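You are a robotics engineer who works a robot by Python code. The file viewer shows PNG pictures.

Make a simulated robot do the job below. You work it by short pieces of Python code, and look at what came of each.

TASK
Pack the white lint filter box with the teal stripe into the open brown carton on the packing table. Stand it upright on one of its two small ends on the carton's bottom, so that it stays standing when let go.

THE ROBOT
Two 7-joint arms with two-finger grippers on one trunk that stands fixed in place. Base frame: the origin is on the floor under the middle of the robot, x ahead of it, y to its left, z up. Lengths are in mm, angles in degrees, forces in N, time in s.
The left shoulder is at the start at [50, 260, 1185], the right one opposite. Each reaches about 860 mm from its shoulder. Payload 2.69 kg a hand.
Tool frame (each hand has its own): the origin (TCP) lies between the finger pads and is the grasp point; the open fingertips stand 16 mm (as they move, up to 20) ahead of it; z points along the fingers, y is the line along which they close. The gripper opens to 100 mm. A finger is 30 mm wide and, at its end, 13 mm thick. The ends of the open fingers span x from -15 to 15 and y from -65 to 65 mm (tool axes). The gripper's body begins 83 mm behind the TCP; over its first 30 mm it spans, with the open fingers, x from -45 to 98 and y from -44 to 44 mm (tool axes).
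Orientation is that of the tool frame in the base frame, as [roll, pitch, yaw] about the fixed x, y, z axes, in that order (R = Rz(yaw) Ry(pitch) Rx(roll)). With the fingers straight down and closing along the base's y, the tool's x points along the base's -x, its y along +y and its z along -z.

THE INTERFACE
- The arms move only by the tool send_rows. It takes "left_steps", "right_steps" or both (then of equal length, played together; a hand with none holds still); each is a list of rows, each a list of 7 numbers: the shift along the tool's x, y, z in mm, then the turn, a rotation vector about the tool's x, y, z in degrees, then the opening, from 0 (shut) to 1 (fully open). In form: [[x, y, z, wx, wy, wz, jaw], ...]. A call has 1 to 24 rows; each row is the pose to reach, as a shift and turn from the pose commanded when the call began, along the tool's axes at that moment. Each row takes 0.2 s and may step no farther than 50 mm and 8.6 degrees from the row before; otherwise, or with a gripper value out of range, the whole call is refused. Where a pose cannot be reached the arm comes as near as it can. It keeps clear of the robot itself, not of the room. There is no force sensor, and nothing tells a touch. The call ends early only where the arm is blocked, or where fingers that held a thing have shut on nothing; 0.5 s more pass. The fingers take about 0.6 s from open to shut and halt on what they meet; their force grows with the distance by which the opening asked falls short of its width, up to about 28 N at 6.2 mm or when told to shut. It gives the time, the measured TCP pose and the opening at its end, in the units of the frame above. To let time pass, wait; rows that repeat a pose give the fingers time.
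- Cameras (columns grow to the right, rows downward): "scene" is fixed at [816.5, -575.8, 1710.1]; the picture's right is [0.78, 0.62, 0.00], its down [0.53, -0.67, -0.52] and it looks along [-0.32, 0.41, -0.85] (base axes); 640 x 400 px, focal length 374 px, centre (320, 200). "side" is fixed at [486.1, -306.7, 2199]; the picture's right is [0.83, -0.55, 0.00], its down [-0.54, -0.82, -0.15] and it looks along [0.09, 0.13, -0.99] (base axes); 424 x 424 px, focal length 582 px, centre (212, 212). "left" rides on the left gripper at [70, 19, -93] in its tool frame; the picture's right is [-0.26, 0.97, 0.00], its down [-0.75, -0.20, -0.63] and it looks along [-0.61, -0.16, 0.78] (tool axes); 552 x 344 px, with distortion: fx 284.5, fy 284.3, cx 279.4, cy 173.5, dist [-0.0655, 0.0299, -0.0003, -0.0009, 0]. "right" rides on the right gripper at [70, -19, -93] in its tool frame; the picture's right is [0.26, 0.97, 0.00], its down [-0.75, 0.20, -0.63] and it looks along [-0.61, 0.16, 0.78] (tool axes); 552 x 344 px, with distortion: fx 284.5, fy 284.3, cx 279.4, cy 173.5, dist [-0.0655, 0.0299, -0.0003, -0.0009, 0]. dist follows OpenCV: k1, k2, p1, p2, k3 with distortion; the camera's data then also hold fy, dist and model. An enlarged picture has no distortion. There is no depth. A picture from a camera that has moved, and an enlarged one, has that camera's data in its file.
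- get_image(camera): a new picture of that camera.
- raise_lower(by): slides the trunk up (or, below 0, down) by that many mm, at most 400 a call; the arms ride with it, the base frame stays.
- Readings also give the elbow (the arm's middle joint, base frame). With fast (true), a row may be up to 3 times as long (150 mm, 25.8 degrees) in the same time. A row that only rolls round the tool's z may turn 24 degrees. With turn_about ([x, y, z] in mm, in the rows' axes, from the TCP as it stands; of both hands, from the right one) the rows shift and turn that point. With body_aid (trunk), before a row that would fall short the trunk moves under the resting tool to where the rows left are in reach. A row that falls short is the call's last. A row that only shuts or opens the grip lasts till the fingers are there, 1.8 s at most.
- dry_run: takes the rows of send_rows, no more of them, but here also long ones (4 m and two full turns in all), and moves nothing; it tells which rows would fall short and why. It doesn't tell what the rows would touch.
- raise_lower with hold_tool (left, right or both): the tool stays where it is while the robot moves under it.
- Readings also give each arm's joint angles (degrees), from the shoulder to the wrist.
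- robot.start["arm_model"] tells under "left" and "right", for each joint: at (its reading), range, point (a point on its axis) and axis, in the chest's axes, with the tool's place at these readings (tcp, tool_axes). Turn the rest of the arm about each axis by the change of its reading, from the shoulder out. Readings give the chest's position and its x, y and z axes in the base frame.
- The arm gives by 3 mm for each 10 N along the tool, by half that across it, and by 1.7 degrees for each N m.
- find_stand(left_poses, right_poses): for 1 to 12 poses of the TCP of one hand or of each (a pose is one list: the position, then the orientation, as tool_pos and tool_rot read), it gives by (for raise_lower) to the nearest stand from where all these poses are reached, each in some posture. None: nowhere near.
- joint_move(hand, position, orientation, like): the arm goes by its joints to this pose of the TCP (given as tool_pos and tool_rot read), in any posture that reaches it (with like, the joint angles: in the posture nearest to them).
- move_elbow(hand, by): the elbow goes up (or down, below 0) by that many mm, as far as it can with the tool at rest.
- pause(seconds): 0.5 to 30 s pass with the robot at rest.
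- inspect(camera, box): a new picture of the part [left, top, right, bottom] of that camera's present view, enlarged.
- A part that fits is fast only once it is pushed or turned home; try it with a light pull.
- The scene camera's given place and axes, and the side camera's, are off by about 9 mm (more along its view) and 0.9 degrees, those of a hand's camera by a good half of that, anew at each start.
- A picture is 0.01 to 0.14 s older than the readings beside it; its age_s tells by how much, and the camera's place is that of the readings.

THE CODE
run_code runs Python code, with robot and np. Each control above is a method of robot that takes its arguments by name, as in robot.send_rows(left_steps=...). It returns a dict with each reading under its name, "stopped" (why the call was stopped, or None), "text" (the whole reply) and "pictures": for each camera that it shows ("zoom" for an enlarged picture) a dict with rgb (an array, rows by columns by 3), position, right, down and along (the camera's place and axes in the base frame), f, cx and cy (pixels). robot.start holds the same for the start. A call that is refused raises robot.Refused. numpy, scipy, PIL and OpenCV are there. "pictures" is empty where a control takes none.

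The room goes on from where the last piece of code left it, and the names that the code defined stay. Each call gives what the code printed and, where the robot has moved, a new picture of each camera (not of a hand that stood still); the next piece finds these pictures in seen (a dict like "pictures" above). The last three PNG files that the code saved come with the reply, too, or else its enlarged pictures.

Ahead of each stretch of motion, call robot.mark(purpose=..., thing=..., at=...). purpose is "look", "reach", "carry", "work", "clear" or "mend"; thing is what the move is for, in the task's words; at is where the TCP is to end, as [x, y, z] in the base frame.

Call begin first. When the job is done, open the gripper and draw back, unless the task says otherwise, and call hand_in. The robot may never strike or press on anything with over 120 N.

Request:
begin()

```text
The code runs in /workdir/runs/start0.
clock: 0.0
left_tool_pos: [509.6, 59.0, 1178.2]
left_tool_rot: [-180.0, 0.0, -179.9]
left_finger_gap: 100.2
left_joint angles: [110.4, 15.0, -85.5, 75.0, -73.0, 104.2, -116.9]
left_elbow: [354.2, 323.7, 1300.1]
right_tool_pos: [329.3, -299.3, 1212.9]
right_tool_rot: [179.9, 0.0, -180.0]
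right_finger_gap: 99.8
right_joint angles: [-6.4, 128.3, 35.9, 118.7, -44.1, 91.5, -135.9]
right_elbow: [90.5, -512.3, 1395.2]
trunk travel left (down, up): [-242.0, 80.0]
chest position: [0.3, -0.4, 1185.7]
chest axes: [[1.0, -0.0002, 0.0], [0.0002, 1.0, 0.0], [0.0, 0.0, 1.0]]
at 0 s; pictures: scene, right, left, side
```

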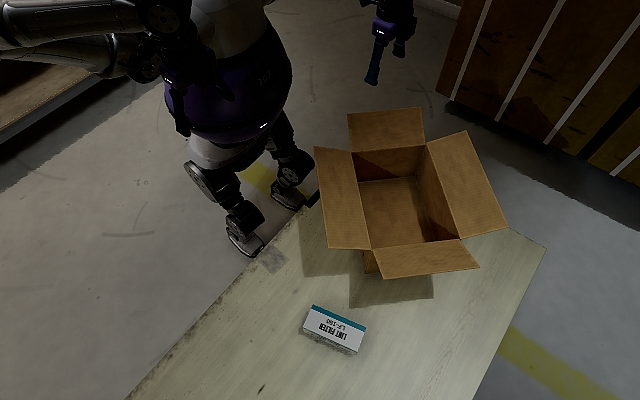

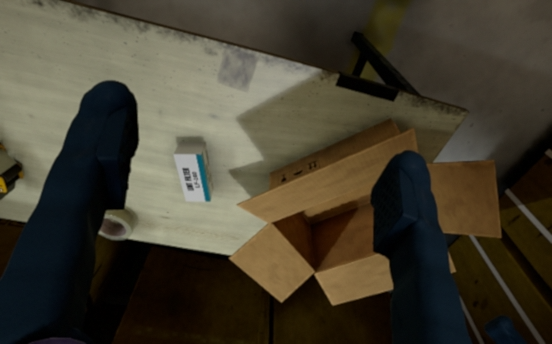

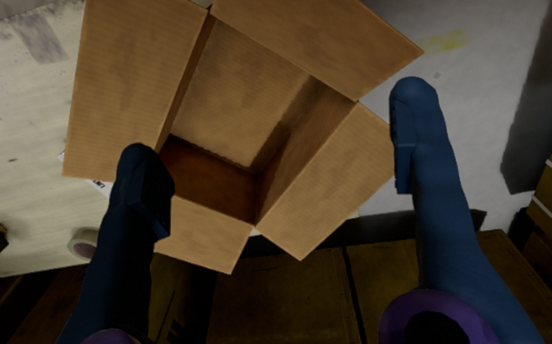

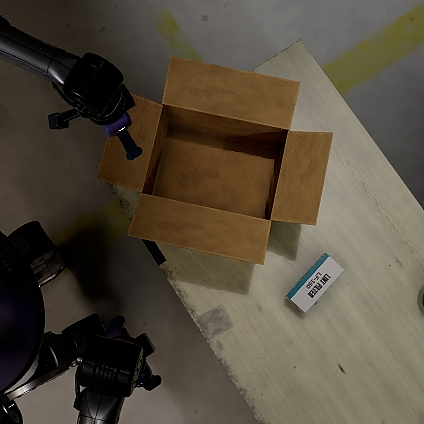

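```python
import json
print(robot.start.keys())
print(robot.start['text'])
print(robot.start['arm_model'])
for k,v in robot.start['pictures'].items():
    print(k,{a:b for a,b in v.items() if a!='rgb'})
z1=robot.inspect(camera='scene',box=[290,290,380,370])
z2=robot.inspect(camera='side',box=[275,243,355,323])
z3=robot.inspect(camera='right',box=[150,125,240,215])
for z in (z1,z2,z3):
    print(z['text']); print({a:(b if a!='rgb' else b.shape) for a,b in z['pictures']['zoom'].items()})
```

```text
dict_keys(['stopped', 'text', 'clock', 'left_tool_pos', 'left_tool_rot', 'left_finger_gap', 'left_joint angles', 'left_elbow', 'right_tool_pos', 'right_tool_rot', 'right_finger_gap', 'right_joint angles', 'right_elbow', 'trunk travel left (down, up)', 'chest position', 'chest axes', 'pictures', 'arm_model'])
clock: 0.0
left_tool_pos: [509.6, 59.0, 1178.2]
left_tool_rot: [-180.0, 0.0, -179.9]
left_finger_gap: 100.2
left_joint angles: [110.4, 15.0, -85.5, 75.0, -73.0, 104.2, -116.9]
left_elbow: [354.2, 323.7, 1300.1]
right_tool_pos: [329.3, -299.3, 1212.9]
right_tool_rot: [179.9, 0.0, -180.0]
right_finger_gap: 99.8
right_joint angles: [-6.4, 128.3, 35.9, 118.7, -44.1, 91.5, -135.9]
right_elbow: [90.5, -512.3, 1395.2]
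trunk travel left (down, up): [-242.0, 80.0]
chest position: [0.3, -0.4, 1185.7]
chest axes: [[1.0, -0.0002, 0.0], [0.0002, 1.0, 0.0], [0.0, 0.0, 1.0]]
{'left': {'at': [110.43, 14.97, -85.48, 75.03, -73.0, 104.17, -116.95], 'range': [[-66.0, 170.0], [-23.0, 147.0], [-147.0, 147.0], [2.0, 144.0], [-164.0, 164.0], [-115.0, 115.0], [-172.0, 172.0]], 'point': [[50.0, 191.4, 0.0], [50.0, 260.0, 0.0], [139.6, 285.6, 33.4], [353.0, 326.0, 114.6], [414.5, 247.5, 145.4], [510.3, 59.6, 198.7], [510.4, 59.6, 143.7]], 'axis': [[0.0, -1.0, 0.0], [-0.3491, 0.0, 0.9371], [-0.9053, -0.2584, -0.3373], [0.3671, -0.0761, -0.9271], [-0.4404, 0.8636, -0.2453], [0.8908, 0.4543, 0.0002], [-0.0004, 0.0004, 1.0]], 'slides': [False, False, False, False, False, False, False], 'tcp': [510.4, 59.5, -6.3], 'tool_axes': [[-1.0, -0.0013, -0.0004], [-0.0013, 1.0, -0.0004], [0.0004, -0.0004, -1.0]]}, 'right': {'at': [-6.39, 128.26, 35.92, 118.69, -44.14, 91.53, -135.93], 'range': [[-66.0, 170.0], [-23.0, 147.0], [-147.0, 147.0], [2.0, 144.0], [-164.0, 164.0], [-115.0, 115.0], [-172.0, 172.0]], 'point': [[50.0, -191.4, 0.0], [50.0, -260.0, 0.0], [56.8, -337.7, 60.9], [89.9, -511.9, 210.4], [172.8, -450.9, 227.5], [329.0, -299.6, 233.5], [329.0, -299.5, 178.5]], 'axis': [[0.0, -1.0, 0.0], [-0.9938, 0.0, 0.1112], [0.0689, -0.7852, 0.6154], [-0.5123, 0.5015, 0.6972], [0.7179, 0.6956, 0.0272], [-0.6959, 0.7182, 0.0015], [-0.0007, 0.0015, -1.0]], 'slides': [False, False, False, False, False, False, False], 'tcp': [328.9, -299.3, 28.5], 'tool_axes': [[-1.0, -0.0005, 0.0007], [-0.0005, 1.0, 0.0015], [-0.0007, 0.0015, -1.0]]}}
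scene {'position': array([ 816.5, -575.8, 1710.1]), 'right': array([0.7846, 0.62  , 0.    ]), 'down': array([ 0.5289, -0.6693, -0.5218]), 'along': array([-0.3236,  0.4094, -0.853 ]), 'f': 373.5, 'cx': 320.0, 'cy': 200.0, 'age_s': 0.072}
right {'position': array([ 259.5, -318.2, 1304.3]), 'right': array([-0.2584,  0.966 ,  0.0013]), 'down': array([0.75  , 0.1997, 0.6306]), 'along': array([ 0.6088,  0.1639, -0.7761]), 'f': 284.5, 'cx': 279.4, 'cy': 173.5, 'fy': 284.3, 'dist': array([-0.0655,  0.0299, -0.0003, -0.0009,  0.    ]), 'model': 'radial', 'age_s': 0.034}
left {'position': array([ 439.2,   77.8, 1270.2]), 'right': array([2.567e-01, 9.665e-01, 2.000e-04]), 'down': array([ 0.75  , -0.1994,  0.6307]), 'along': array([ 0.6096, -0.1617, -0.776 ]), 'f': 284.5, 'cx': 279.4, 'cy': 173.5, 'fy': 284.3, 'dist': array([-0.0655,  0.0299, -0.0003, -0.0009,  0.    ]), 'model': 'radial', 'age_s': 0.03}
side {'position': array([ 486.1, -306.7, 2199. ]), 'right': array([ 0.8347, -0.5507,  0.    ]), 'down': array([-0.544 , -0.8246, -0.155 ]), 'along': array([ 0.0853,  0.1294, -0.9879]), 'f': 582.5, 'cx': 212.0, 'cy': 212.0, 'age_s': 0.092}
5.00 times; it has an f, cx and cy of its own
{'position': array([ 816.5, -575.8, 1710.1]), 'right': array([0.7846, 0.62  , 0.    ]), 'down': array([ 0.5289, -0.6693, -0.5218]), 'along': array([-0.3236,  0.4094, -0.853 ]), 'f': 1867.3, 'cx': 245.0, 'cy': -450.0, 'age_s': 0.072, 'rgb': (400, 640, 3)}
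5.30 times; it has an f, cx and cy of its own
{'position': array([ 486.1, -306.7, 2199. ]), 'right': array([ 0.8347, -0.5507,  0.    ]), 'down': array([-0.544 , -0.8246, -0.155 ]), 'along': array([ 0.0853,  0.1294, -0.9879]), 'f': 3087.1, 'cx': -333.9, 'cy': -164.3, 'age_s': 0.092, 'rgb': (424, 424, 3)}
3.80 times; it has an f, cx and cy of its own
{'position': array([ 259.5, -318.2, 1304.3]), 'right': array([-0.2584,  0.966 ,  0.0013]), 'down': array([0.75  , 0.1997, 0.6306]), 'along': array([ 0.6088,  0.1639, -0.7761]), 'f': 1081.3, 'cx': 599.9, 'cy': 186.7, 'age_s': 0.034, 'rgb': (347, 552, 3)}
at 0 s; pictures: 002_zoom.png, 003_zoom.png, 004_zoom.png
```

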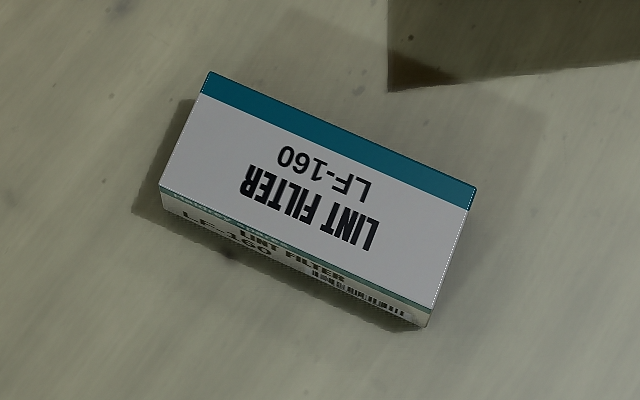

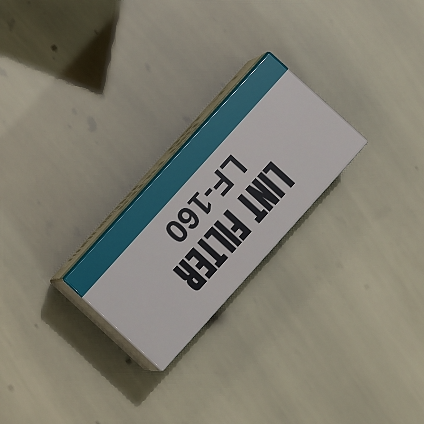

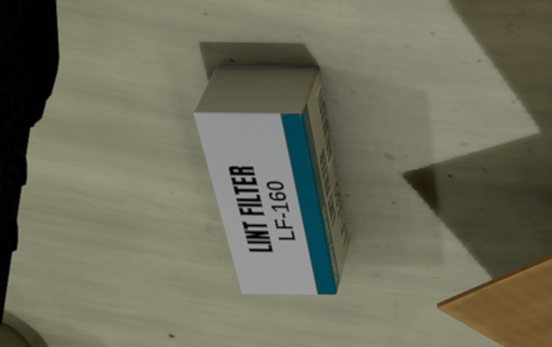

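```python
import cv2
from PIL import Image
from scipy.spatial.transform import Rotation as Rot
from scipy.optimize import least_squares
np.set_printoptions(precision=1,suppress=True)
Zs,Zd,Zr=[z['pictures']['zoom'] for z in (z1,z2,z3)]
def ray(c,uv):
    if 'dist' in c:
        K=np.array([[c['f'],0,c['cx']],[0,c.get('fy',c['f']),c['cy']],[0,0,1]])
        x,y=cv2.undistortPoints(np.array([[uv]],float),K,np.array(c['dist']))[0,0]
    else:
        x=(uv[0]-c['cx'])/c['f'];y=(uv[1]-c['cy'])/c['f']
    d=x*c['right']+y*c['down']+c['along']
    return np.array(c['position']),d/np.linalg.norm(d)
def tri(obs):
    A=np.zeros((3,3));b=np.zeros(3);rs=[ray(c,uv) for c,uv in obs]
    for o,d in rs:
        M=np.eye(3)-np.outer(d,d);A+=M;b+=M@o
    p=np.linalg.solve(A,b)
    return p,[round(float(np.linalg.norm(np.cross(p-o,d))),1) for o,d in rs]
def onz(c,uv,z):
    o,d=ray(c,uv);return o+d*(z-o[2])/d[2]
def proj(c,p):
    q=np.array(p)-c['position'];x=q@c['right']/(q@c['along']);y=q@c['down']/(q@c['along'])
    if 'dist' in c:
        k1,k2,p1,p2,k3=c['dist'];r2=x*x+y*y;s=1+k1*r2+k2*r2*r2
        x,y=x*s+2*p1*x*y+p2*(r2+2*x*x),y*s+p1*(r2+2*y*y)+2*p2*x*y
    return np.array([c['cx']+c['f']*x,c['cy']+c.get('fy',c['f'])*y])
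box_obs={'A':[(Zs,(209,71)),(Zd,(62,279)),(Zr,(302,113))],
'B':[(Zs,(477,187)),(Zd,(270,52)),(Zr,(337,294))],
'C':[(Zs,(432,310)),(Zd,(368,141)),(Zr,(242,294))],
'D':[(Zs,(159,185)),(Zd,(162,371)),(Zr,(194,112))],
'A0':[(Zd,(51,282)),(Zr,(319,67))],
'D0':[(Zs,(164,208)),(Zr,(217,66))]}
P={}
for k,o in box_obs.items():
    P[k],e=tri(o);print(k,P[k],e)
for a,b in ('AB','BC','CD','DA'): print(a,b,np.linalg.norm(P[a]-P[b]))
c1=robot.inspect(camera='scene',box=[300,95,520,290])['pictures']['zoom']
c2=robot.inspect(camera='side',box=[90,40,340,290])['pictures']['zoom']
c3=robot.inspect(camera='right',box=[220,110,510,310])['pictures']['zoom']
def save(c,name,s=2,g=0.7):
    im=(255*(c['rgb']/255.)**g).astype(np.uint8)
    Image.fromarray(im).resize((im.shape[1]*s,im.shape[0]*s),Image.BICUBIC).save(name)
save(c1,'c1.png');save(c2,'c2.png');save(robot.start['pictures']['left'],'c3.png')
```

```text
A [ 643.1 -387.6  806.2] [2.5, 1.4, 1.5]
B [ 777.  -353.8  811.3] [3.0, 3.4, 1.6]
C [ 791.2 -411.3  812.4] [3.2, 2.4, 1.6]
D [ 657.6 -445.1  807. ] [3.8, 1.5, 2.4]
A0 [ 644.4 -389.7  754.8] [0.6, 0.6]
D0 [ 658.1 -444.3  758.8] [3.3, 3.3]
A B 138.22265789731844
B C 59.1948089907946
C D 137.84484894429488
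D A 59.34952539730421
at 0 s; pictures: c1.png, c2.png, c3.png
```

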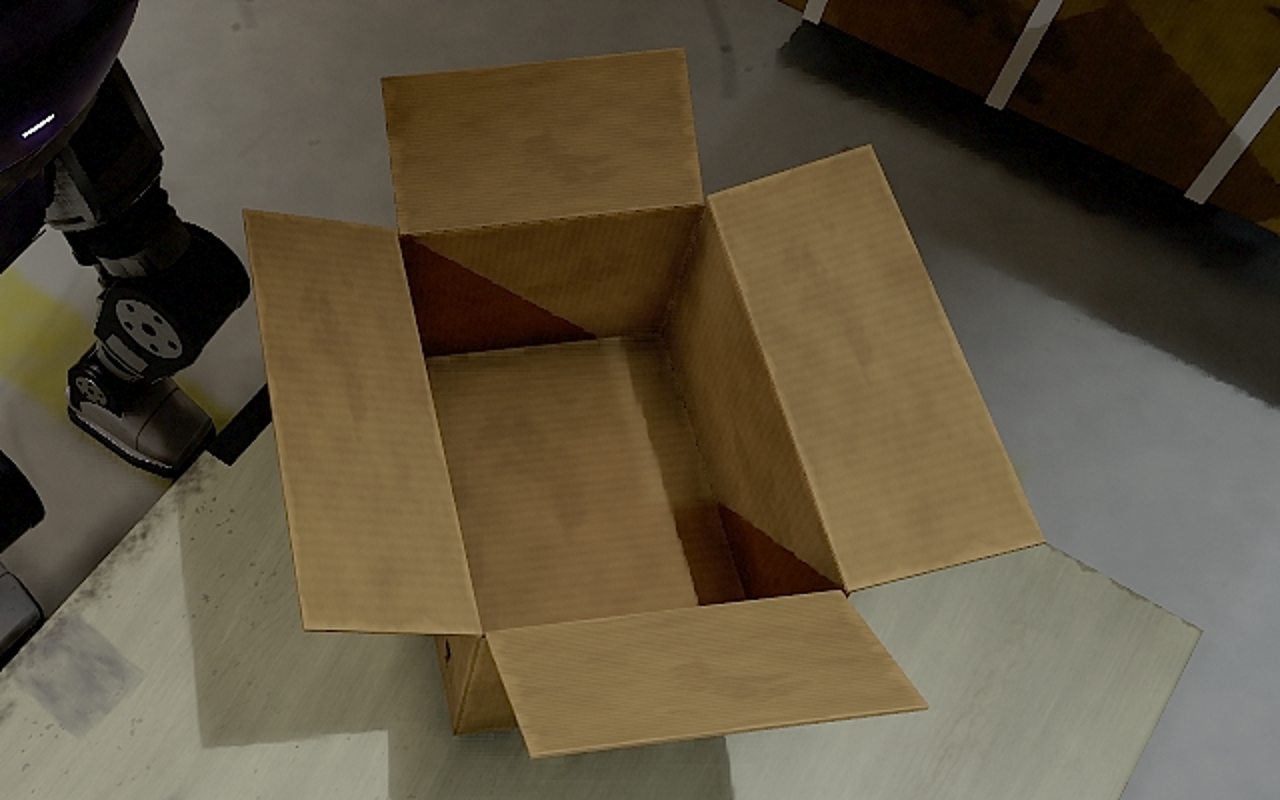

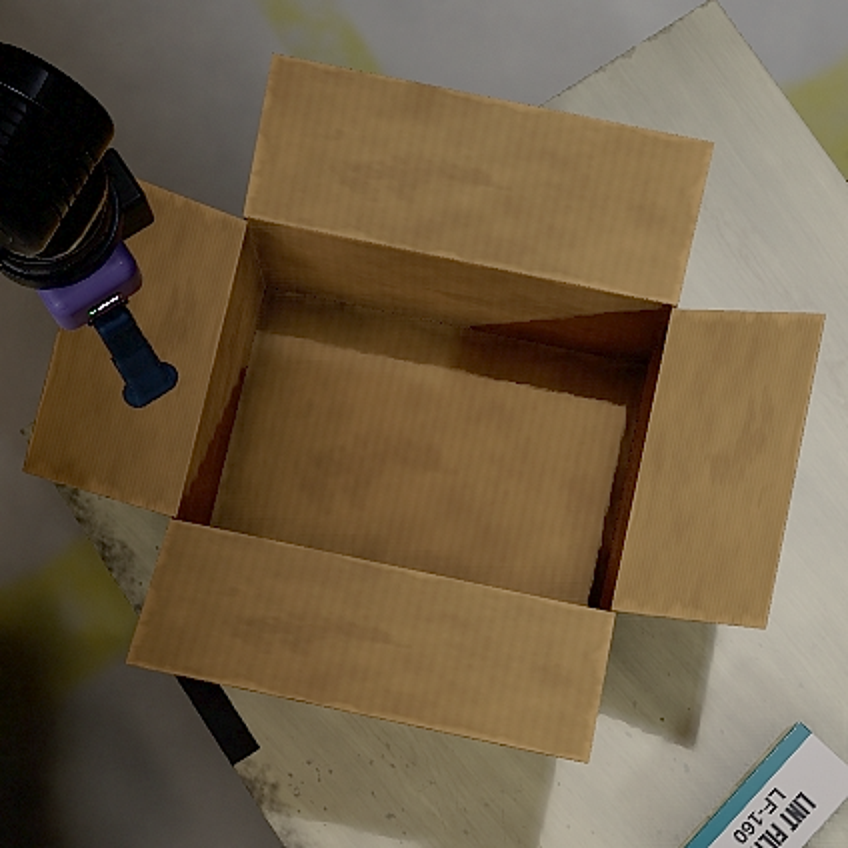

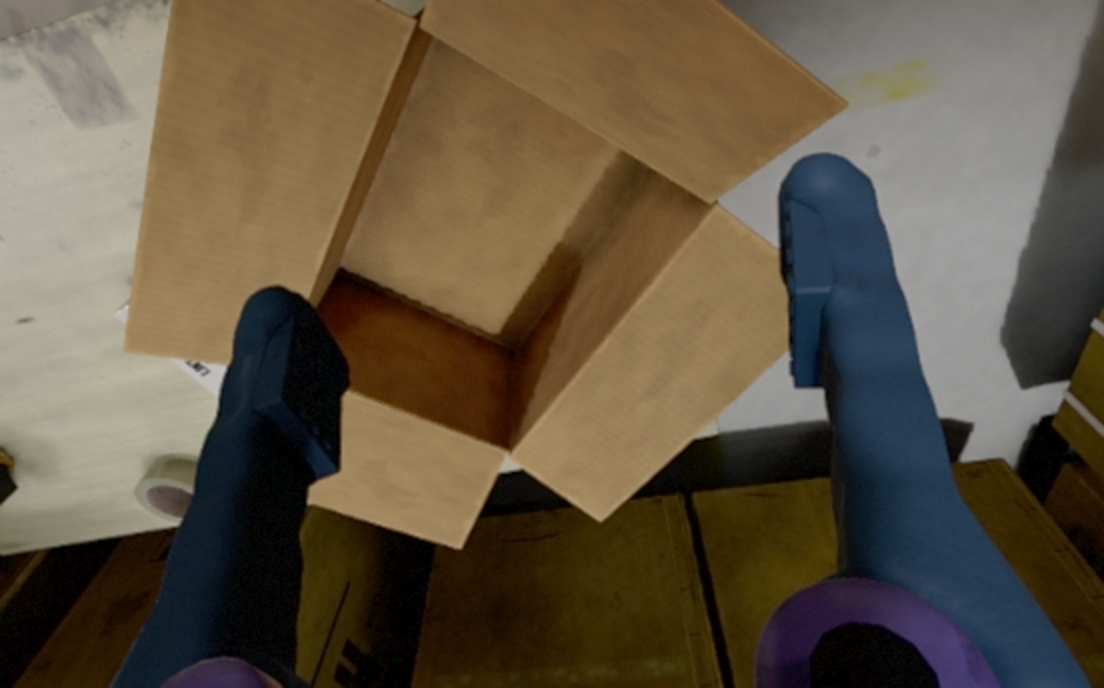

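```python
L0=robot.start['pictures']['left'];R0=robot.start['pictures']['right']
h=lambda u,v:((u+.5)/2-.5,(v+.5)/2-.5)
cart={'R1':[(c1,h(400,234)),(c2,h(176,518)),(L0,h(420,20))],
'R2':[(c1,h(706,202)),(c2,h(247,219)),(L0,h(715,203))],
'R3':[(c1,h(846,592)),(c2,h(674,306)),(L0,h(510,452)),(R0,(315,273))],
'R4':[(c1,h(483,634)),(c2,h(613,611))],
'Fn1':[(c1,h(244,209)),(c2,h(127,662)),(R0,(415,128.5))],
'Fn4':[(c1,h(304,630)),(c2,h(589,762)),(L0,h(125,350)),(R0,(237,204.5))],
'Fr4':[(c1,h(531,756)),(c2,h(767,628)),(R0,(229,258))],
'Fr3':[(c1,h(928,708)),(c2,h(825,314)),(L0,h(461,548)),(R0,(281.5,302))],
'Ff3':[(c1,h(1045,542)),(c2,h(713,142)),(L0,h(601,521)),(R0,(332,305))],
'Ff2':[(c1,h(871,144)),(c2,h(274,54))],
'Fl1':[(c1,h(382,78)),(c2,h(23,469)),(R0,(495,160))],
'Fl2':[(c1,h(684,48)),(L0,h(848,104)),(R0,(501,237.5))],
'B2':[(c1,h(662,334)),(c2,h(267,289))],
'B3':[(c2,h(648,365)),(L0,h(514,349))],
'T':[(c1,h(1203,630)),(c2,h(715,0))]}
for k,o in cart.items():
    P[k],e=tri(o);print(k,P[k],e)
print(onz(c1,h(455,735),757))
for a,b in (('R1','R2'),('R2','R3'),('R3','R4'),('R4','R1')): 
    d=P[b]-P[a];print(a,b,np.linalg.norm(d),np.degrees(np.arctan2(d[1],d[0])))
g1=robot.inspect(camera='side',box=[0,10,170,180])['pictures']['zoom']
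g2=robot.inspect(camera='scene',box=[310,0,470,100])['pictures']['zoom']
g3=robot.inspect(camera='scene',box=[0,0,300,180])['pictures']['zoom']
save(g1,'c1.png',g=.5);save(g2,'c2.png',g=.5);save(g3,'c3.png',g=.5)
```

```text
R1 [481.3 -12.8 901.6] [0.4, 8.5, 8.6]
R2 [633.8 137.7 903.3] [4.8, 7.8, 3.5]
R3 [840.8 -75.  916. ] [1.5, 6.1, 8.3, 6.5]
R4 [ 693.5 -226.9  921.5] [1.7, 1.7]
Fn1 [409.3 -82.4 946.8] [5.9, 4.5, 7.9]
Fn4 [ 618.  -299.5  953.1] [2.5, 5.0, 9.5, 3.1]
Fr4 [ 758.4 -290.1  972. ] [2.1, 2.7, 1.3]
Fr3 [ 903.6 -142.9  970. ] [2.5, 6.0, 6.5, 4.7]
Ff3 [913.8  -4.8 956.1] [3.5, 6.5, 6.3, 4.5]
Ff2 [706.1 199.7 961.2] [5.5, 5.5]
Fl1 [418.8  54.9 963.1] [8.1, 6.2, 9.5]
Fl2 [561.4 199.7 967.3] [7.7, 3.4, 7.0]
B2 [638.3 126.6 768.8] [2.9, 2.9]
B3 [846.4 -79.5 745.5] [7.7, 7.7]
T [1040.9  124.5  790.8] [2.8, 2.8]
[ 692.2 -226.   757. ]
R1 R2 214.3136698229848 44.62589351190949
R2 R3 297.0384179795115 -45.780986665823406
R3 R4 211.643807220888 -134.11175878882287
R4 R1 302.0745072936023 134.7549176368019
at 0 s; pictures: c1.png, c2.png, c3.png
```

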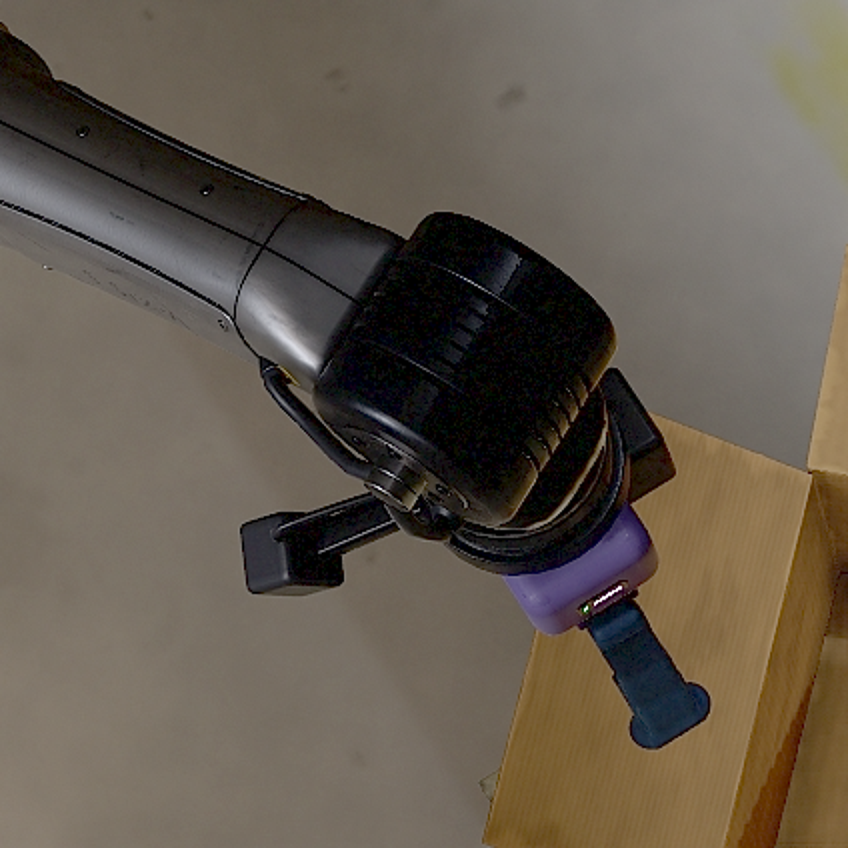

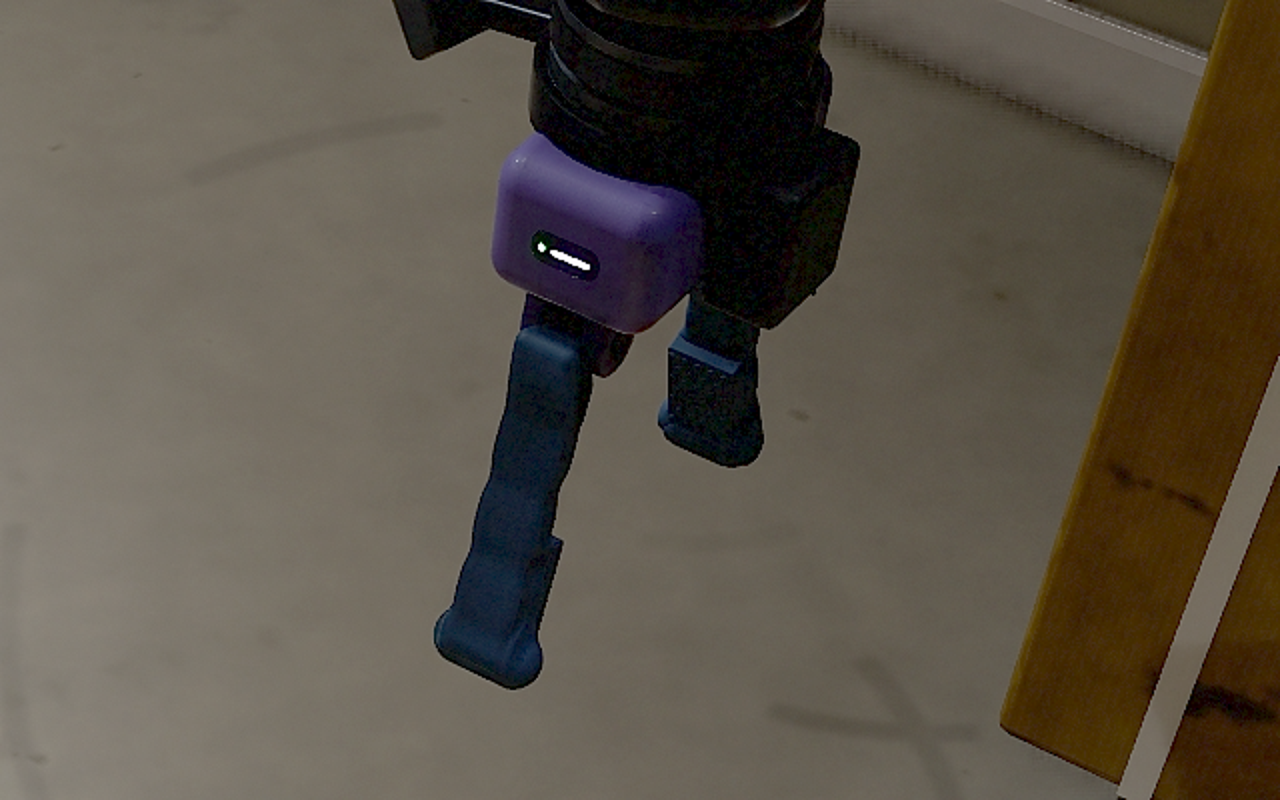

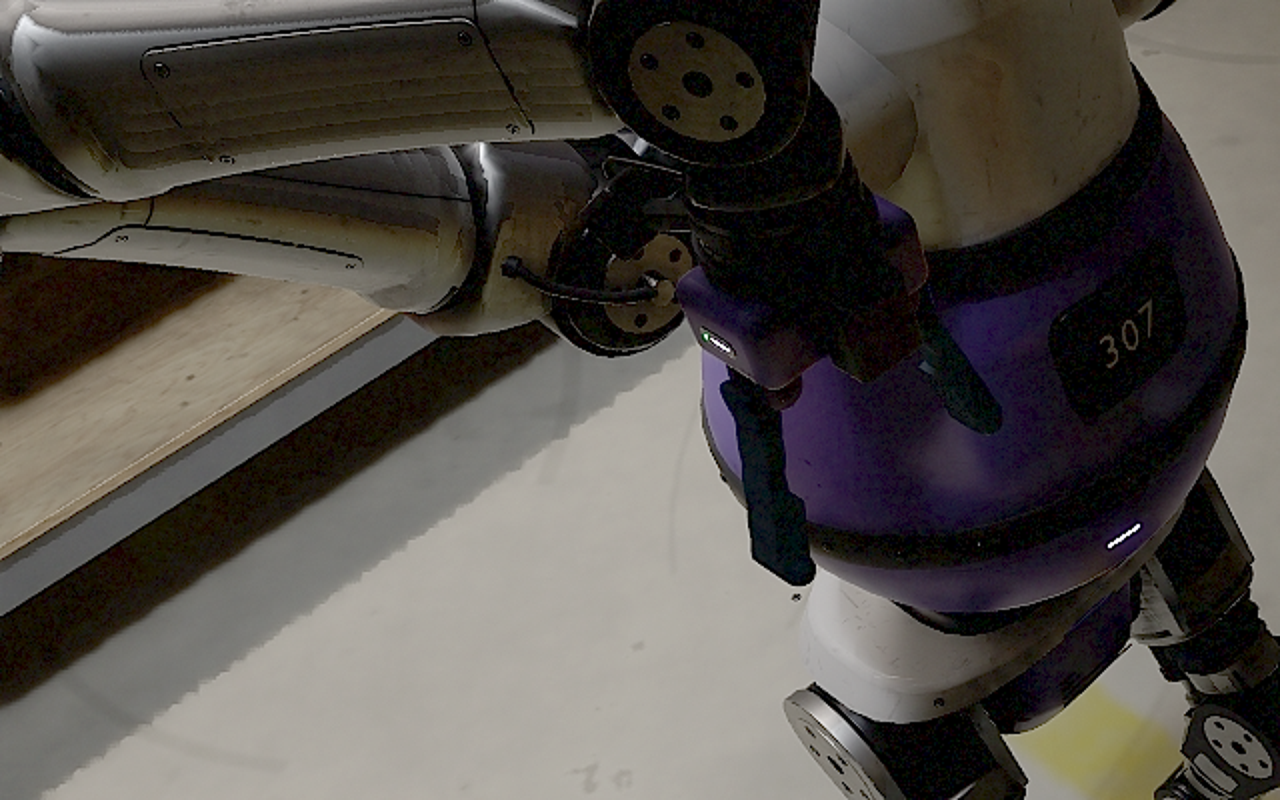

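```python
def camname(c):
    for k,v in robot.start['pictures'].items():
        if np.allclose(v['position'],c['position'],atol=.5): return k
names=['scene','side','right','left']
def adj(c,d):
    c=dict(c);R=Rot.from_rotvec(np.radians(d[3:])).as_matrix()
    A=np.array([c['right'],c['down'],c['along']]).T
    c['position']=c['position']+A@d[:3]
    A=A@R
    c['right'],c['down'],c['along']=A.T
    return c
def model(x):
    zt,bx,by,byaw,bl,bw,bh,cx,cy,cyaw,cl,cw,ch=x[:13]
    u=np.array([np.cos(np.radians(byaw)),np.sin(np.radians(byaw)),0]);v=np.array([-u[1],u[0],0]);k=np.array([0,0,1.])
    o=np.array([bx,by,zt]);M={}
    for n,(a,b) in dict(A=(-1,1),B=(1,1),C=(1,-1),D=(-1,-1)).items():
        M[n+'0']=o+a*bl/2*u+b*bw/2*v;M[n]=M[n+'0']+bh*k
    u=np.array([np.cos(np.radians(cyaw)),np.sin(np.radians(cyaw)),0]);v=np.array([-u[1],u[0],0]);o=np.array([cx,cy,zt])
    for n,(a,b) in {'1':(-1,1),'2':(1,1),'3':(1,-1),'4':(-1,-1)}.items():
        M['R'+n]=o+a*cw/2*u+b*cl/2*v+ch*k
        M['B'+n]=o+a*(cw/2-2)*u+b*(cl/2-2)*v+4*k
        M['O'+n]=o+a*(cw/2+2)*u+b*(cl/2+2)*v
    for i,n in enumerate(fl): M[n]=x[13+3*i:16+3*i]
    M['T']=np.array([x[37],x[38],zt])
    return M
fl=[k for k in cart if k[0]=='F']
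obs=[(k,camname(c),c,uv) for D in (box_obs,cart) for k,o in D.items() for c,uv in o if k!='T']
obs+=[('O4','scene',c1,h(455,735)),('C0','scene',Zs,(426,327)),('B0','side',Zd,(252,60))]
def res(x):
    M=model(x);d=x[39:].reshape(4,6);r=[]
    for k,n,c,uv in obs:
        s=c['f']/robot.start['pictures'][n]['f']
        sig=0.4 if k[0] in 'ACD' or k in('B','B0') else (0.6 if k[0]=='F' else 1.2)
        r+=list((proj(adj(c,d[names.index(n)]),M[k])-np.array(uv)-.5)/s/sig)
    for i in range(4):
        s=1 if i<2 else .55
        r+=list(d[i,:3]/(np.array([5,5,8])*s))+list(d[i,3:]/(.52*s))
    r+=[x[37]-1050,x[38]-130]
    return np.array(r)
x0=np.r_[757,717,-400,14,138,59,51,662,-44,45,300,212,153,np.concatenate([P[k] for k in fl]),1050,130,np.zeros(24)]
S=least_squares(res,x0,loss='soft_l1')
sd=np.sqrt(np.diag(np.linalg.inv(S.jac.T@S.jac)))
print(S.x[:13],sd[:13]);print(np.round(S.x[39:].reshape(4,6),2).tolist(),np.sqrt(np.mean(S.fun**2)))
M=model(S.x);dcam=dict(zip(names,S.x[39:].reshape(4,6)))
for k in M: print(k,M[k])
f1=robot.inspect(camera='left',box=[340,60,552,344])['pictures']['zoom']
f2=robot.inspect(camera='scene',box=[355,15,425,90])['pictures']['zoom']
f3=robot.inspect(camera='side',box=[40,300,170,424])['pictures']['zoom']
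save(f1,'c1.png',g=.5);save(f2,'c2.png',g=.5);save(f3,'c3.png',g=.45)
```

```text
[ 767.9  704.2 -395.3   13.9  138.3   58.7   46.4  653.5  -42.2   44.5
  294.4  210.8  151.6] [5.8 4.1 3.5 0.3 1.1 0.6 1.2 3.9 2.8 0.3 2.5 2.2 2.7]
[[0.7, -5.04, -10.74, 0.58, -0.4, 0.97], [-0.97, 3.15, -0.46, -0.0, -0.57, -0.2], [0.86, -1.76, 5.17, 0.2, 0.16, 0.15], [-0.36, 2.13, 0.84, -0.12, 0.1, -0.07]] 0.41759308675103396
A0 [ 630.  -383.5  767.9]
A [ 630.  -383.5  814.3]
B0 [ 764.3 -350.1  767.9]
B [ 764.3 -350.1  814.3]
C0 [ 778.4 -407.1  767.9]
C [ 778.4 -407.1  814.3]
D0 [ 644.2 -440.5  767.9]
D [ 644.2 -440.5  814.3]
R1 [475.2 -11.1 919.5]
B1 [478.  -11.1 771.9]
O1 [472.4 -11.1 767.9]
R2 [625.6 136.6 919.5]
B2 [625.5 133.8 771.9]
O2 [625.6 139.5 767.9]
R3 [831.9 -73.3 919.5]
B3 [829.1 -73.3 771.9]
O3 [834.7 -73.4 767.9]
R4 [ 681.5 -221.1  919.5]
B4 [ 681.5 -218.3  771.9]
O4 [ 681.5 -223.9  767.9]
Fn1 [400.8 -82.8 959.9]
Fn4 [ 610.1 -295.1  958.6]
Fr4 [ 747.7 -286.5  972.3]
Fr3 [ 895.4 -139.8  972.1]
Ff3 [905.7  -2.9 958.9]
Ff2 [696.8 207.7 961.3]
Fl1 [411.2  55.8 971.5]
Fl2 [559.3 198.9 973.6]
T [1050.   130.   767.9]
at 0 s; pictures: c1.png, c2.png, c3.png
```

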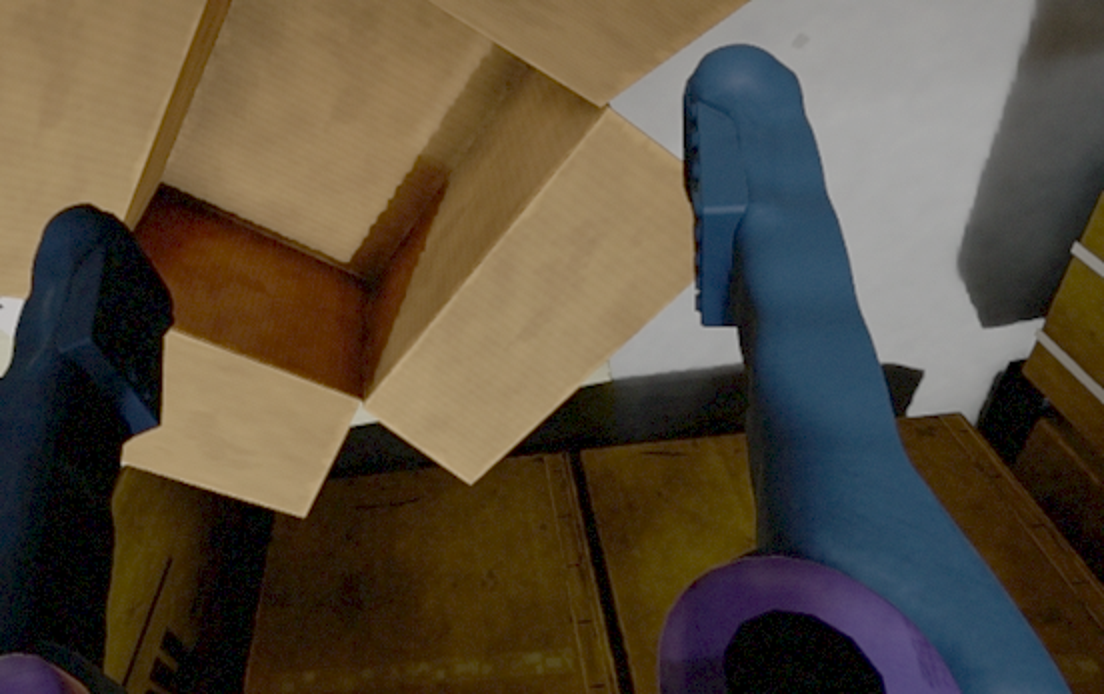

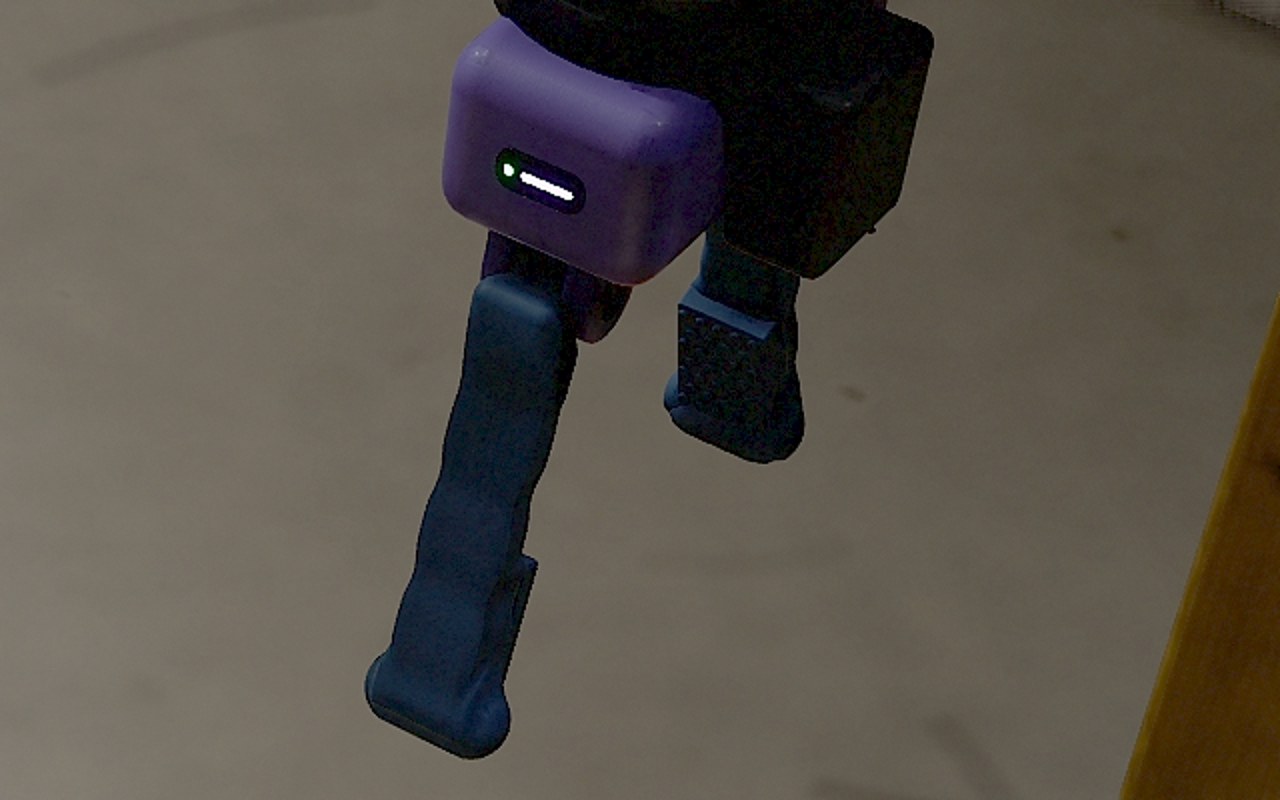

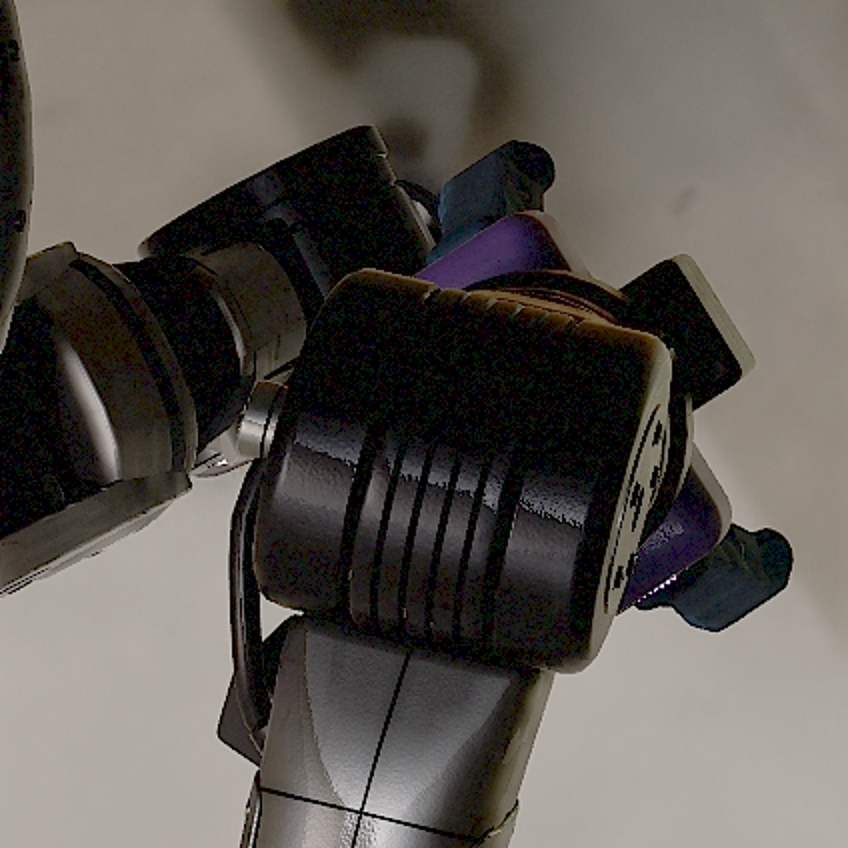

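```python
from scipy.spatial.transform import Slerp
AM=robot.start['arm_model']['right']
def pose(r,hand='right'):
    return np.array(r[hand+'_tool_pos'],float),Rot.from_euler('xyz',r[hand+'_tool_rot'],degrees=True)
Rdown=Rot.from_matrix(np.diag([-1.,1,-1]))
Rz=lambda a:Rot.from_euler('z',a,degrees=True)
Ry=lambda a:Rot.from_euler('y',a,degrees=True)
def ori(yaw,a): return Rz(yaw)*Ry(-a)*Rdown   # a>0: fingers lean forward
def rows(cur,poses,jaw):
    p0,R0_=cur;out=[]
    for i,(p,R) in enumerate(poses):
        j=jaw[i] if hasattr(jaw,'__len__') else jaw
        out.append([float(v) for v in np.r_[R0_.inv().apply(p-p0),(R0_.inv()*R).as_rotvec(degrees=True),j]])
    return out
def steps(cur,poses):
    a=[cur]+poses
    return max(np.linalg.norm(a[i+1][0]-a[i][0]) for i in range(len(poses))),max(np.degrees((a[i][1].inv()*a[i+1][1]).magnitude()) for i in range(len(poses)))
def ease(t,r=.25):
    t=np.clip(t,0,1);v=1/(1-r)
    return v*t*t/(2*r) if t<r else (1-v*(1-t)**2/(2*r) if t>1-r else v*(t-r/2))
def slerp(Ra,Rb,s): return Ra*Rot.from_rotvec((Ra.inv()*Rb).as_rotvec()*s)
def line(a,b,n,r=.25):
    return [(a[0]+(b[0]-a[0])*ease((i+1)/n,r),slerp(a[1],b[1],ease((i+1)/n,r))) for i in range(n)]
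def fk(q,chest=np.array([0,0,1185.])):
    R=Rot.identity();t=np.zeros(3);pts=[]
    for i in range(7):
        p=np.array(AM['point'][i]);pts.append(R.apply(p)+t+chest)
        Ri=Rot.from_rotvec(np.array(AM['axis'][i])*np.radians(q[i]-AM['at'][i]))
        t=t+R.apply(p-Ri.apply(p));R=R*Ri
    return R.apply(AM['tcp'])+t+chest,R*Rot.from_matrix(np.array(AM['tool_axes']).T),pts
lo,hi=np.array(AM['range']).T
def ik(p,R,q0):
    def f(q):
        a,b,_=fk(q);return np.r_[a-p,3*(b.inv()*R).as_rotvec(degrees=True),.03*(q-q0)]
    s=least_squares(f,np.clip(q0,lo+.01,hi-.01),bounds=(lo,hi));return s.x,np.linalg.norm(s.fun[:6])
cur=pose(robot.start)
zt,bx,by,byaw,bl,bw,bh=S.x[:7]
u=Rz(byaw).apply([1,0,0])
a=48
G=np.array([bx,by,zt+27])-u*(bl/2-28);RG=ori(byaw,a)
PRE=(G-100*RG.apply([0,0,1]),RG)
print(G,PRE[0])
path1=line(cur,PRE,14);print(steps(cur,path1))
RF=ori(-90,a-90);F=np.array([640,-20,zt+4+bl-28])
UP=(G+np.array([-20,-20,250]),slerp(RG,RF,.5));OV=(np.array([640,-200,1125.]),RF);OV2=(F+[0,0,190],RF)
allp=path1+line(PRE,(G,RG),3)+line((G,RG),UP,5)+line(UP,OV,5)+line(OV,OV2,3)+line(OV2,(F,RF),3)
q=np.array(robot.start['right_joint angles'])
for p,R in allp:
    q,e=ik(p,R,q);print(p,q,round(e,1),fk(q)[2][3])
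print(robot.dry_run(right_steps=rows(cur,path1+[(G,RG),UP,OV,OV2,(F,RF)],1))['text'])
```

```text
[ 664.3 -405.2  794.9] [ 592.1 -423.1  861.8]
(np.float64(43.40159499442064), np.float64(4.7483780728252265))
[ 332.9 -301.  1208.1] [  -6.7  127.8   35.5  119.1  -45.3   90.5 -136.1] 0.0 [  91.  -513.8 1392.9]
[ 343.6 -306.  1193.8] [  -7.7  126.3   34.3  120.2  -48.8   87.7 -136.7] 0.0 [  93.8 -519.2 1385.5]
[ 361.5 -314.5 1169.9] [  -9.4  124.    32.3  121.8  -54.6   83.1 -137.6] 0.0 [  98.4 -527.7 1372.9]
[ 385.6 -325.8 1137.7] [ -12.2  121.    29.4  123.2  -62.8   76.7 -138.7] 0.0 [ 104.6 -538.  1355.4]
[ 410.7 -337.6 1104.2] [ -15.6  118.1   26.5  123.9  -71.3   69.7 -139.7] 0.0 [ 111.2 -547.  1337.3]
[ 435.7 -349.4 1070.8] [ -19.9  115.7   23.9  123.5  -79.8   62.2 -140.5] 0.0 [ 118.4 -553.9 1320.2]
[ 460.7 -361.2 1037.4] [ -25.3  114.    22.   121.9  -88.    54.  -140.9] 0.0 [ 127.1 -558.4 1304.8]
[ 485.8 -373.  1003.9] [ -32.   113.3   21.2  119.1  -95.9   44.9 -140.6] 0.0 [ 138.7 -560.2 1291.6]
[ 510.8 -384.8  970.5] [ -40.2  113.6   21.8  115.  -103.9   35.3 -138.7] 0.0 [ 154.1 -559.4 1279.1]
[ 535.8 -396.6  937. ] [ -50.3  114.4   24.7  109.6 -113.4   25.9 -134.4] 0.0 [ 172.2 -557.2 1262.9]
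[ 560.  -408.   904.8] [ -62.6  114.6   31.5  103.1 -124.8   18.5 -128.2] 0.0 [ 188.1 -555.8 1237.3]
[ 577.8 -416.4  880.9] [ -66.   120.    26.9   97.3 -154.    10.   -97.1] 0.2 [ 215.1 -541.3 1239. ]
[ 588.6 -421.4  866.6] [ -66.   124.1   23.3   93.9 -164.     7.   -83.9] 11.3 [ 232.5 -528.8 1246.1]
[ 592.1 -423.1  861.8] [ -66.   125.3   22.5   92.9 -164.     6.2  -83. ] 16.2 [ 237.3 -525.  1248.1]
[ 612.2 -418.1  843.2] [ -66.   133.4   18.    89.4 -164.     5.   -75. ] 32.2 [ 269.  -495.5 1261.7]
[ 644.2 -410.2  813.5] [ -66.   144.    12.1   86.  -164.     4.6  -64. ] 62.9 [ 304.2 -450.5 1276.7]
[ 664.3 -405.2  794.9] [ -66.   147.    10.7   85.2 -164.     4.5  -60.8] 84.7 [ 312.7 -436.7 1280.4]
[ 662.1 -407.3  821.6] [ -66.   147.    10.9   83.3 -164.     2.3  -55.1] 59.2 [ 312.7 -436.6 1280.4]
[ 656.9 -412.5  886.6] [ -66.   147.    10.3   75.6 -158.4  -10.3  -46.2] 1.8 [ 312.6 -436.8 1280.4]
[ 651.6 -417.9  953.2] [ -57.2  147.     5.    74.7 -164.   -24.9  -23.8] 18.1 [ 294.1 -438.4 1318.8]
[ 646.4 -423.1 1018.2] [ -51.9  147.     1.7   68.9 -164.   -42.6   -6.4] 32.9 [ 280.4 -439.3 1340.2]
[ 644.3 -425.2 1044.9] [ -51.   147.     1.2   64.9 -164.   -50.7    1.2] 37.2 [ 277.8 -439.5 1343.8]
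[ 643.8 -401.2 1053.4] [ -50.7  147.     3.4   65.5 -164.   -53.     8.9] 43.6 [ 277.4 -438.8 1345.1]
[ 642.7 -342.6 1074.3] [ -50.7  147.     9.7   66.8 -164.   -57.5   28.4] 53.9 [ 278.1 -437.  1346.2]
[ 641.6 -282.6 1095.6] [ -51.5  147.    17.3   68.2 -164.   -60.1   49.1] 57.4 [ 281.1 -434.8 1344.2]
[ 640.5 -224.  1116.5] [ -53.1  147.    25.6   70.  -164.   -59.8   69. ] 55.8 [ 286.  -432.5 1339.4]
[ 640. -200. 1125.] [ -54.   147.    29.3   70.9 -164.   -58.9   76.9] 54.2 [ 288.6 -431.6 1336.5]
[ 640.  -150.  1110.3] [ -56.4  147.    34.6   76.6 -164.   -49.8   76.8] 63.7 [ 294.9 -430.3 1327.6]
[ 640.   -70.  1086.9] [ -63.1  147.    44.5   83.9 -164.   -34.9   74.9] 83.4 [ 310.  -428.  1301.1]
[ 640.   -20.  1072.2] [ -66.   147.    49.4   89.4 -164.   -24.9   73.3] 99.9 [ 315.7 -427.  1289. ]
[ 640.   -20.  1019.5] [ -66.   147.    45.9   92.6 -164.   -20.4   70.8] 104.6 [ 315.7 -427.7 1288. ]
[640. -20. 935.] [ -66.   147.    40.7   96.9 -164.   -14.6   67.3] 128.7 [ 315.5 -428.8 1286.6]
[640.  -20.  882.2] [ -66.   147.    37.7   99.  -164.   -11.9   65.5] 152.6 [ 315.4 -429.5 1285.8]
right hand would fall short: row 13, 14, 15, 16, 17, 18, 19 (row 13: joint 1, 5 at its end (1 is at the shoulder); short by 13.0 mm and 1.0 degrees; another posture of the arm reaches the last pose; with body_aid the robot looks for a place from which the rows are in reach)
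at 0 s; pictures: scene, side
```

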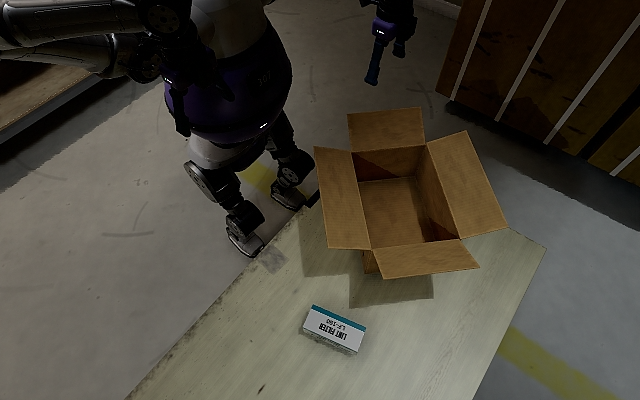

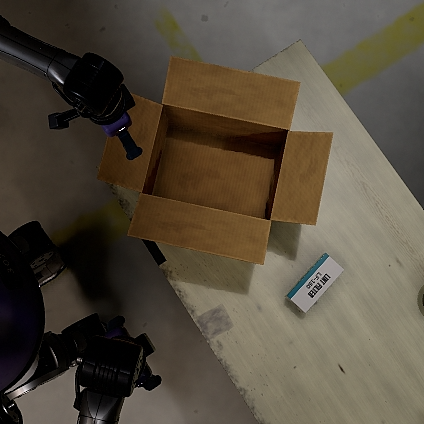

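```python
rng=np.random.default_rng(0)
def swivel(q):
    pts=fk(q)[2];s,e,w=pts[1],pts[3],pts[5];n=(w-s)/np.linalg.norm(w-s)
    dn=np.array([0,0,-1.]);dn-=n*(dn@n);dn/=np.linalg.norm(dn);out=np.cross(dn,n)
    return np.degrees(np.arctan2((e-s)@out,(e-s)@dn))
def iks(p,R,sw,q0):
    def f(q):
        a,b,_=fk(q);return np.r_[a-p,3*(b.inv()*R).as_rotvec(degrees=True),swivel(q)-sw]
    s=least_squares(f,np.clip(q0,lo+.01,hi-.01),bounds=(lo,hi),max_nfev=40);return s.x,np.linalg.norm(s.fun)
print('start',swivel(np.array(robot.start['right_joint angles'])))
for nm,(p,R) in dict(PRE=PRE,G=(G,RG),UP=UP,OV=OV,OV2=OV2,F=(F,RF)).items():
    q=np.array([30,10,0,70,0,20,-90.])
    for sw in (0,30,60,90,120):
        q,e=iks(p,R,sw,q)
        if e>1: q,e=iks(p,R,sw,np.r_[q[:4],q[4]-180*np.sign(q[4]),-q[5],q[6]-180*np.sign(q[6])])
        print(nm,sw,q,round(e,1),fk(q)[2][3])
```

```text
start 115.16447357661015
PRE 0 [ 19.8   9.7  25.2  92.2  30.  -76.1 -37.9] 0.0 [ 176.6 -324.2  886.4]
PRE 30 [ 13.8  30.2   5.9  92.2  44.2 -62.9 -19.4] 0.0 [ 137.  -427.5  913.6]
PRE 60 [ 16.5  51.2 -17.3  92.2  54.7 -46.2  -2. ] 0.0 [ 128.5 -513.6  987.9]
PRE 90 [ 43.4  67.9 -62.2  92.2  59.3 -27.6  17.8] 0.0 [ 153.2 -559.2 1089.4]
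PRE 120 [  97.3   64.7 -133.5   92.2   35.2  -10.2   64.5] 0.0 [ 204.6 -552.2 1190.9]
G 0 [ 28.   10.4  18.7  68.1  29.9 -59.3 -41.7] 0.0 [ 218.6 -325.8  908.3]
G 30 [ 26.1  26.7  -5.9  68.1  45.  -49.  -25.1] 0.0 [ 197.8 -406.4  928.1]
G 60 [ 33.   42.1 -35.   68.1  58.2 -35.6  -9.5] 0.0 [ 201.3 -472.7  982.1]
G 90 [ 52.7  51.7 -74.7  68.1  68.7 -20.3   6.6] 0.0 [ 228.  -506.9 1055.9]
G 120 [  78.5   49.5 -120.    68.1   58.5   -4.4   42.2] 0.0 [ 270.8 -499.8 1129.7]
UP 0 [  63.5   20.2    9.8   60.1   23.1 -113.9   27.9] 0.0 [ 334.8 -377.3 1065. ]
UP 30 [  64.5   34.9  -16.9   60.1   53.3 -104.5   40.4] 0.0 [ 305.7 -443.9 1084.4]
UP 60 [ 75.3  47.1 -50.3  60.1  80.1 -90.7  46.4] 0.0 [ 281.3 -491.4 1137.4]
UP 90 [ 96.8  51.8 -93.   60.1 106.2 -75.6  45.6] 0.0 [ 268.3 -507.1 1209.8]
UP 120 [ 117.2   45.8 -134.7   60.1  135.2  -62.6   37.4] 0.0 [ 270.1 -486.8 1282.2]
OV 0 [  72.7   11.4   -6.3   52.5   60.4 -115.   113.6] 11.2 [ 365.1 -323.1 1107.5]
OV 30 [  75.9   19.7  -25.7   51.8   79.5 -108.   116.8] 0.0 [ 358.6 -362.8 1126. ]
OV 60 [ 85.1  29.3 -56.7  51.8 106.4 -94.8 116.1] 0.0 [ 345.9 -406.9 1170.8]
OV 90 [ 99.5  32.8 -91.4  51.8 133.5 -83.4 109.6] 0.0 [ 334.3 -422.1 1232. ]
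OV 120 [ 113.6   28.7 -125.8   51.8  162.5  -76.4   98.2] 0.0 [ 327.  -404.4 1293.2]
OV2 0 [  67.5   -9.1   -3.8   52.7 -136.6  106.2  -62. ] 0.0 [ 358.6 -206.2 1079.1]
OV2 30 [  71.4    3.3  -30.7   52.7 -108.4   94.9  -54.7] 0.0 [ 368.3 -268.6 1096. ]
OV2 60 [ 80.6  12.5 -59.1  52.7 -81.5  81.5 -53.6] 0.0 [ 373.2 -314.7 1142.1]
OV2 90 [ 93.6  16.1 -89.4  52.7 -53.2  69.2 -58.9] 0.0 [ 372.  -332.1 1205.2]
OV2 120 [ 106.5   12.8 -119.7   52.7  -21.4   61.   -70.6] 0.0 [ 365.  -316.1 1268.2]
F 0 [  53.8   -8.    -5.9   44.1 -138.7   89.6  -77.1] 0.0 [ 325.2 -212.  1008.2]
F 30 [  57.5    2.4  -33.7   44.1 -111.5   80.3  -70.6] 0.0 [ 337.4 -262.4 1021.6]
F 60 [ 65.7   9.7 -62.5  44.1 -84.   69.1 -69. ] 0.0 [ 353.  -298.1 1058.4]
F 90 [ 76.6  12.1 -92.5  44.1 -54.2  58.5 -73.5] 0.0 [ 367.8 -309.6 1108.5]
F 120 [  87.3    8.8 -122.4   44.1  -20.1   51.7  -84.5] 0.0 [ 377.8 -293.8 1158.7]
at 0 s; pictures: none, as the robot has not moved
```

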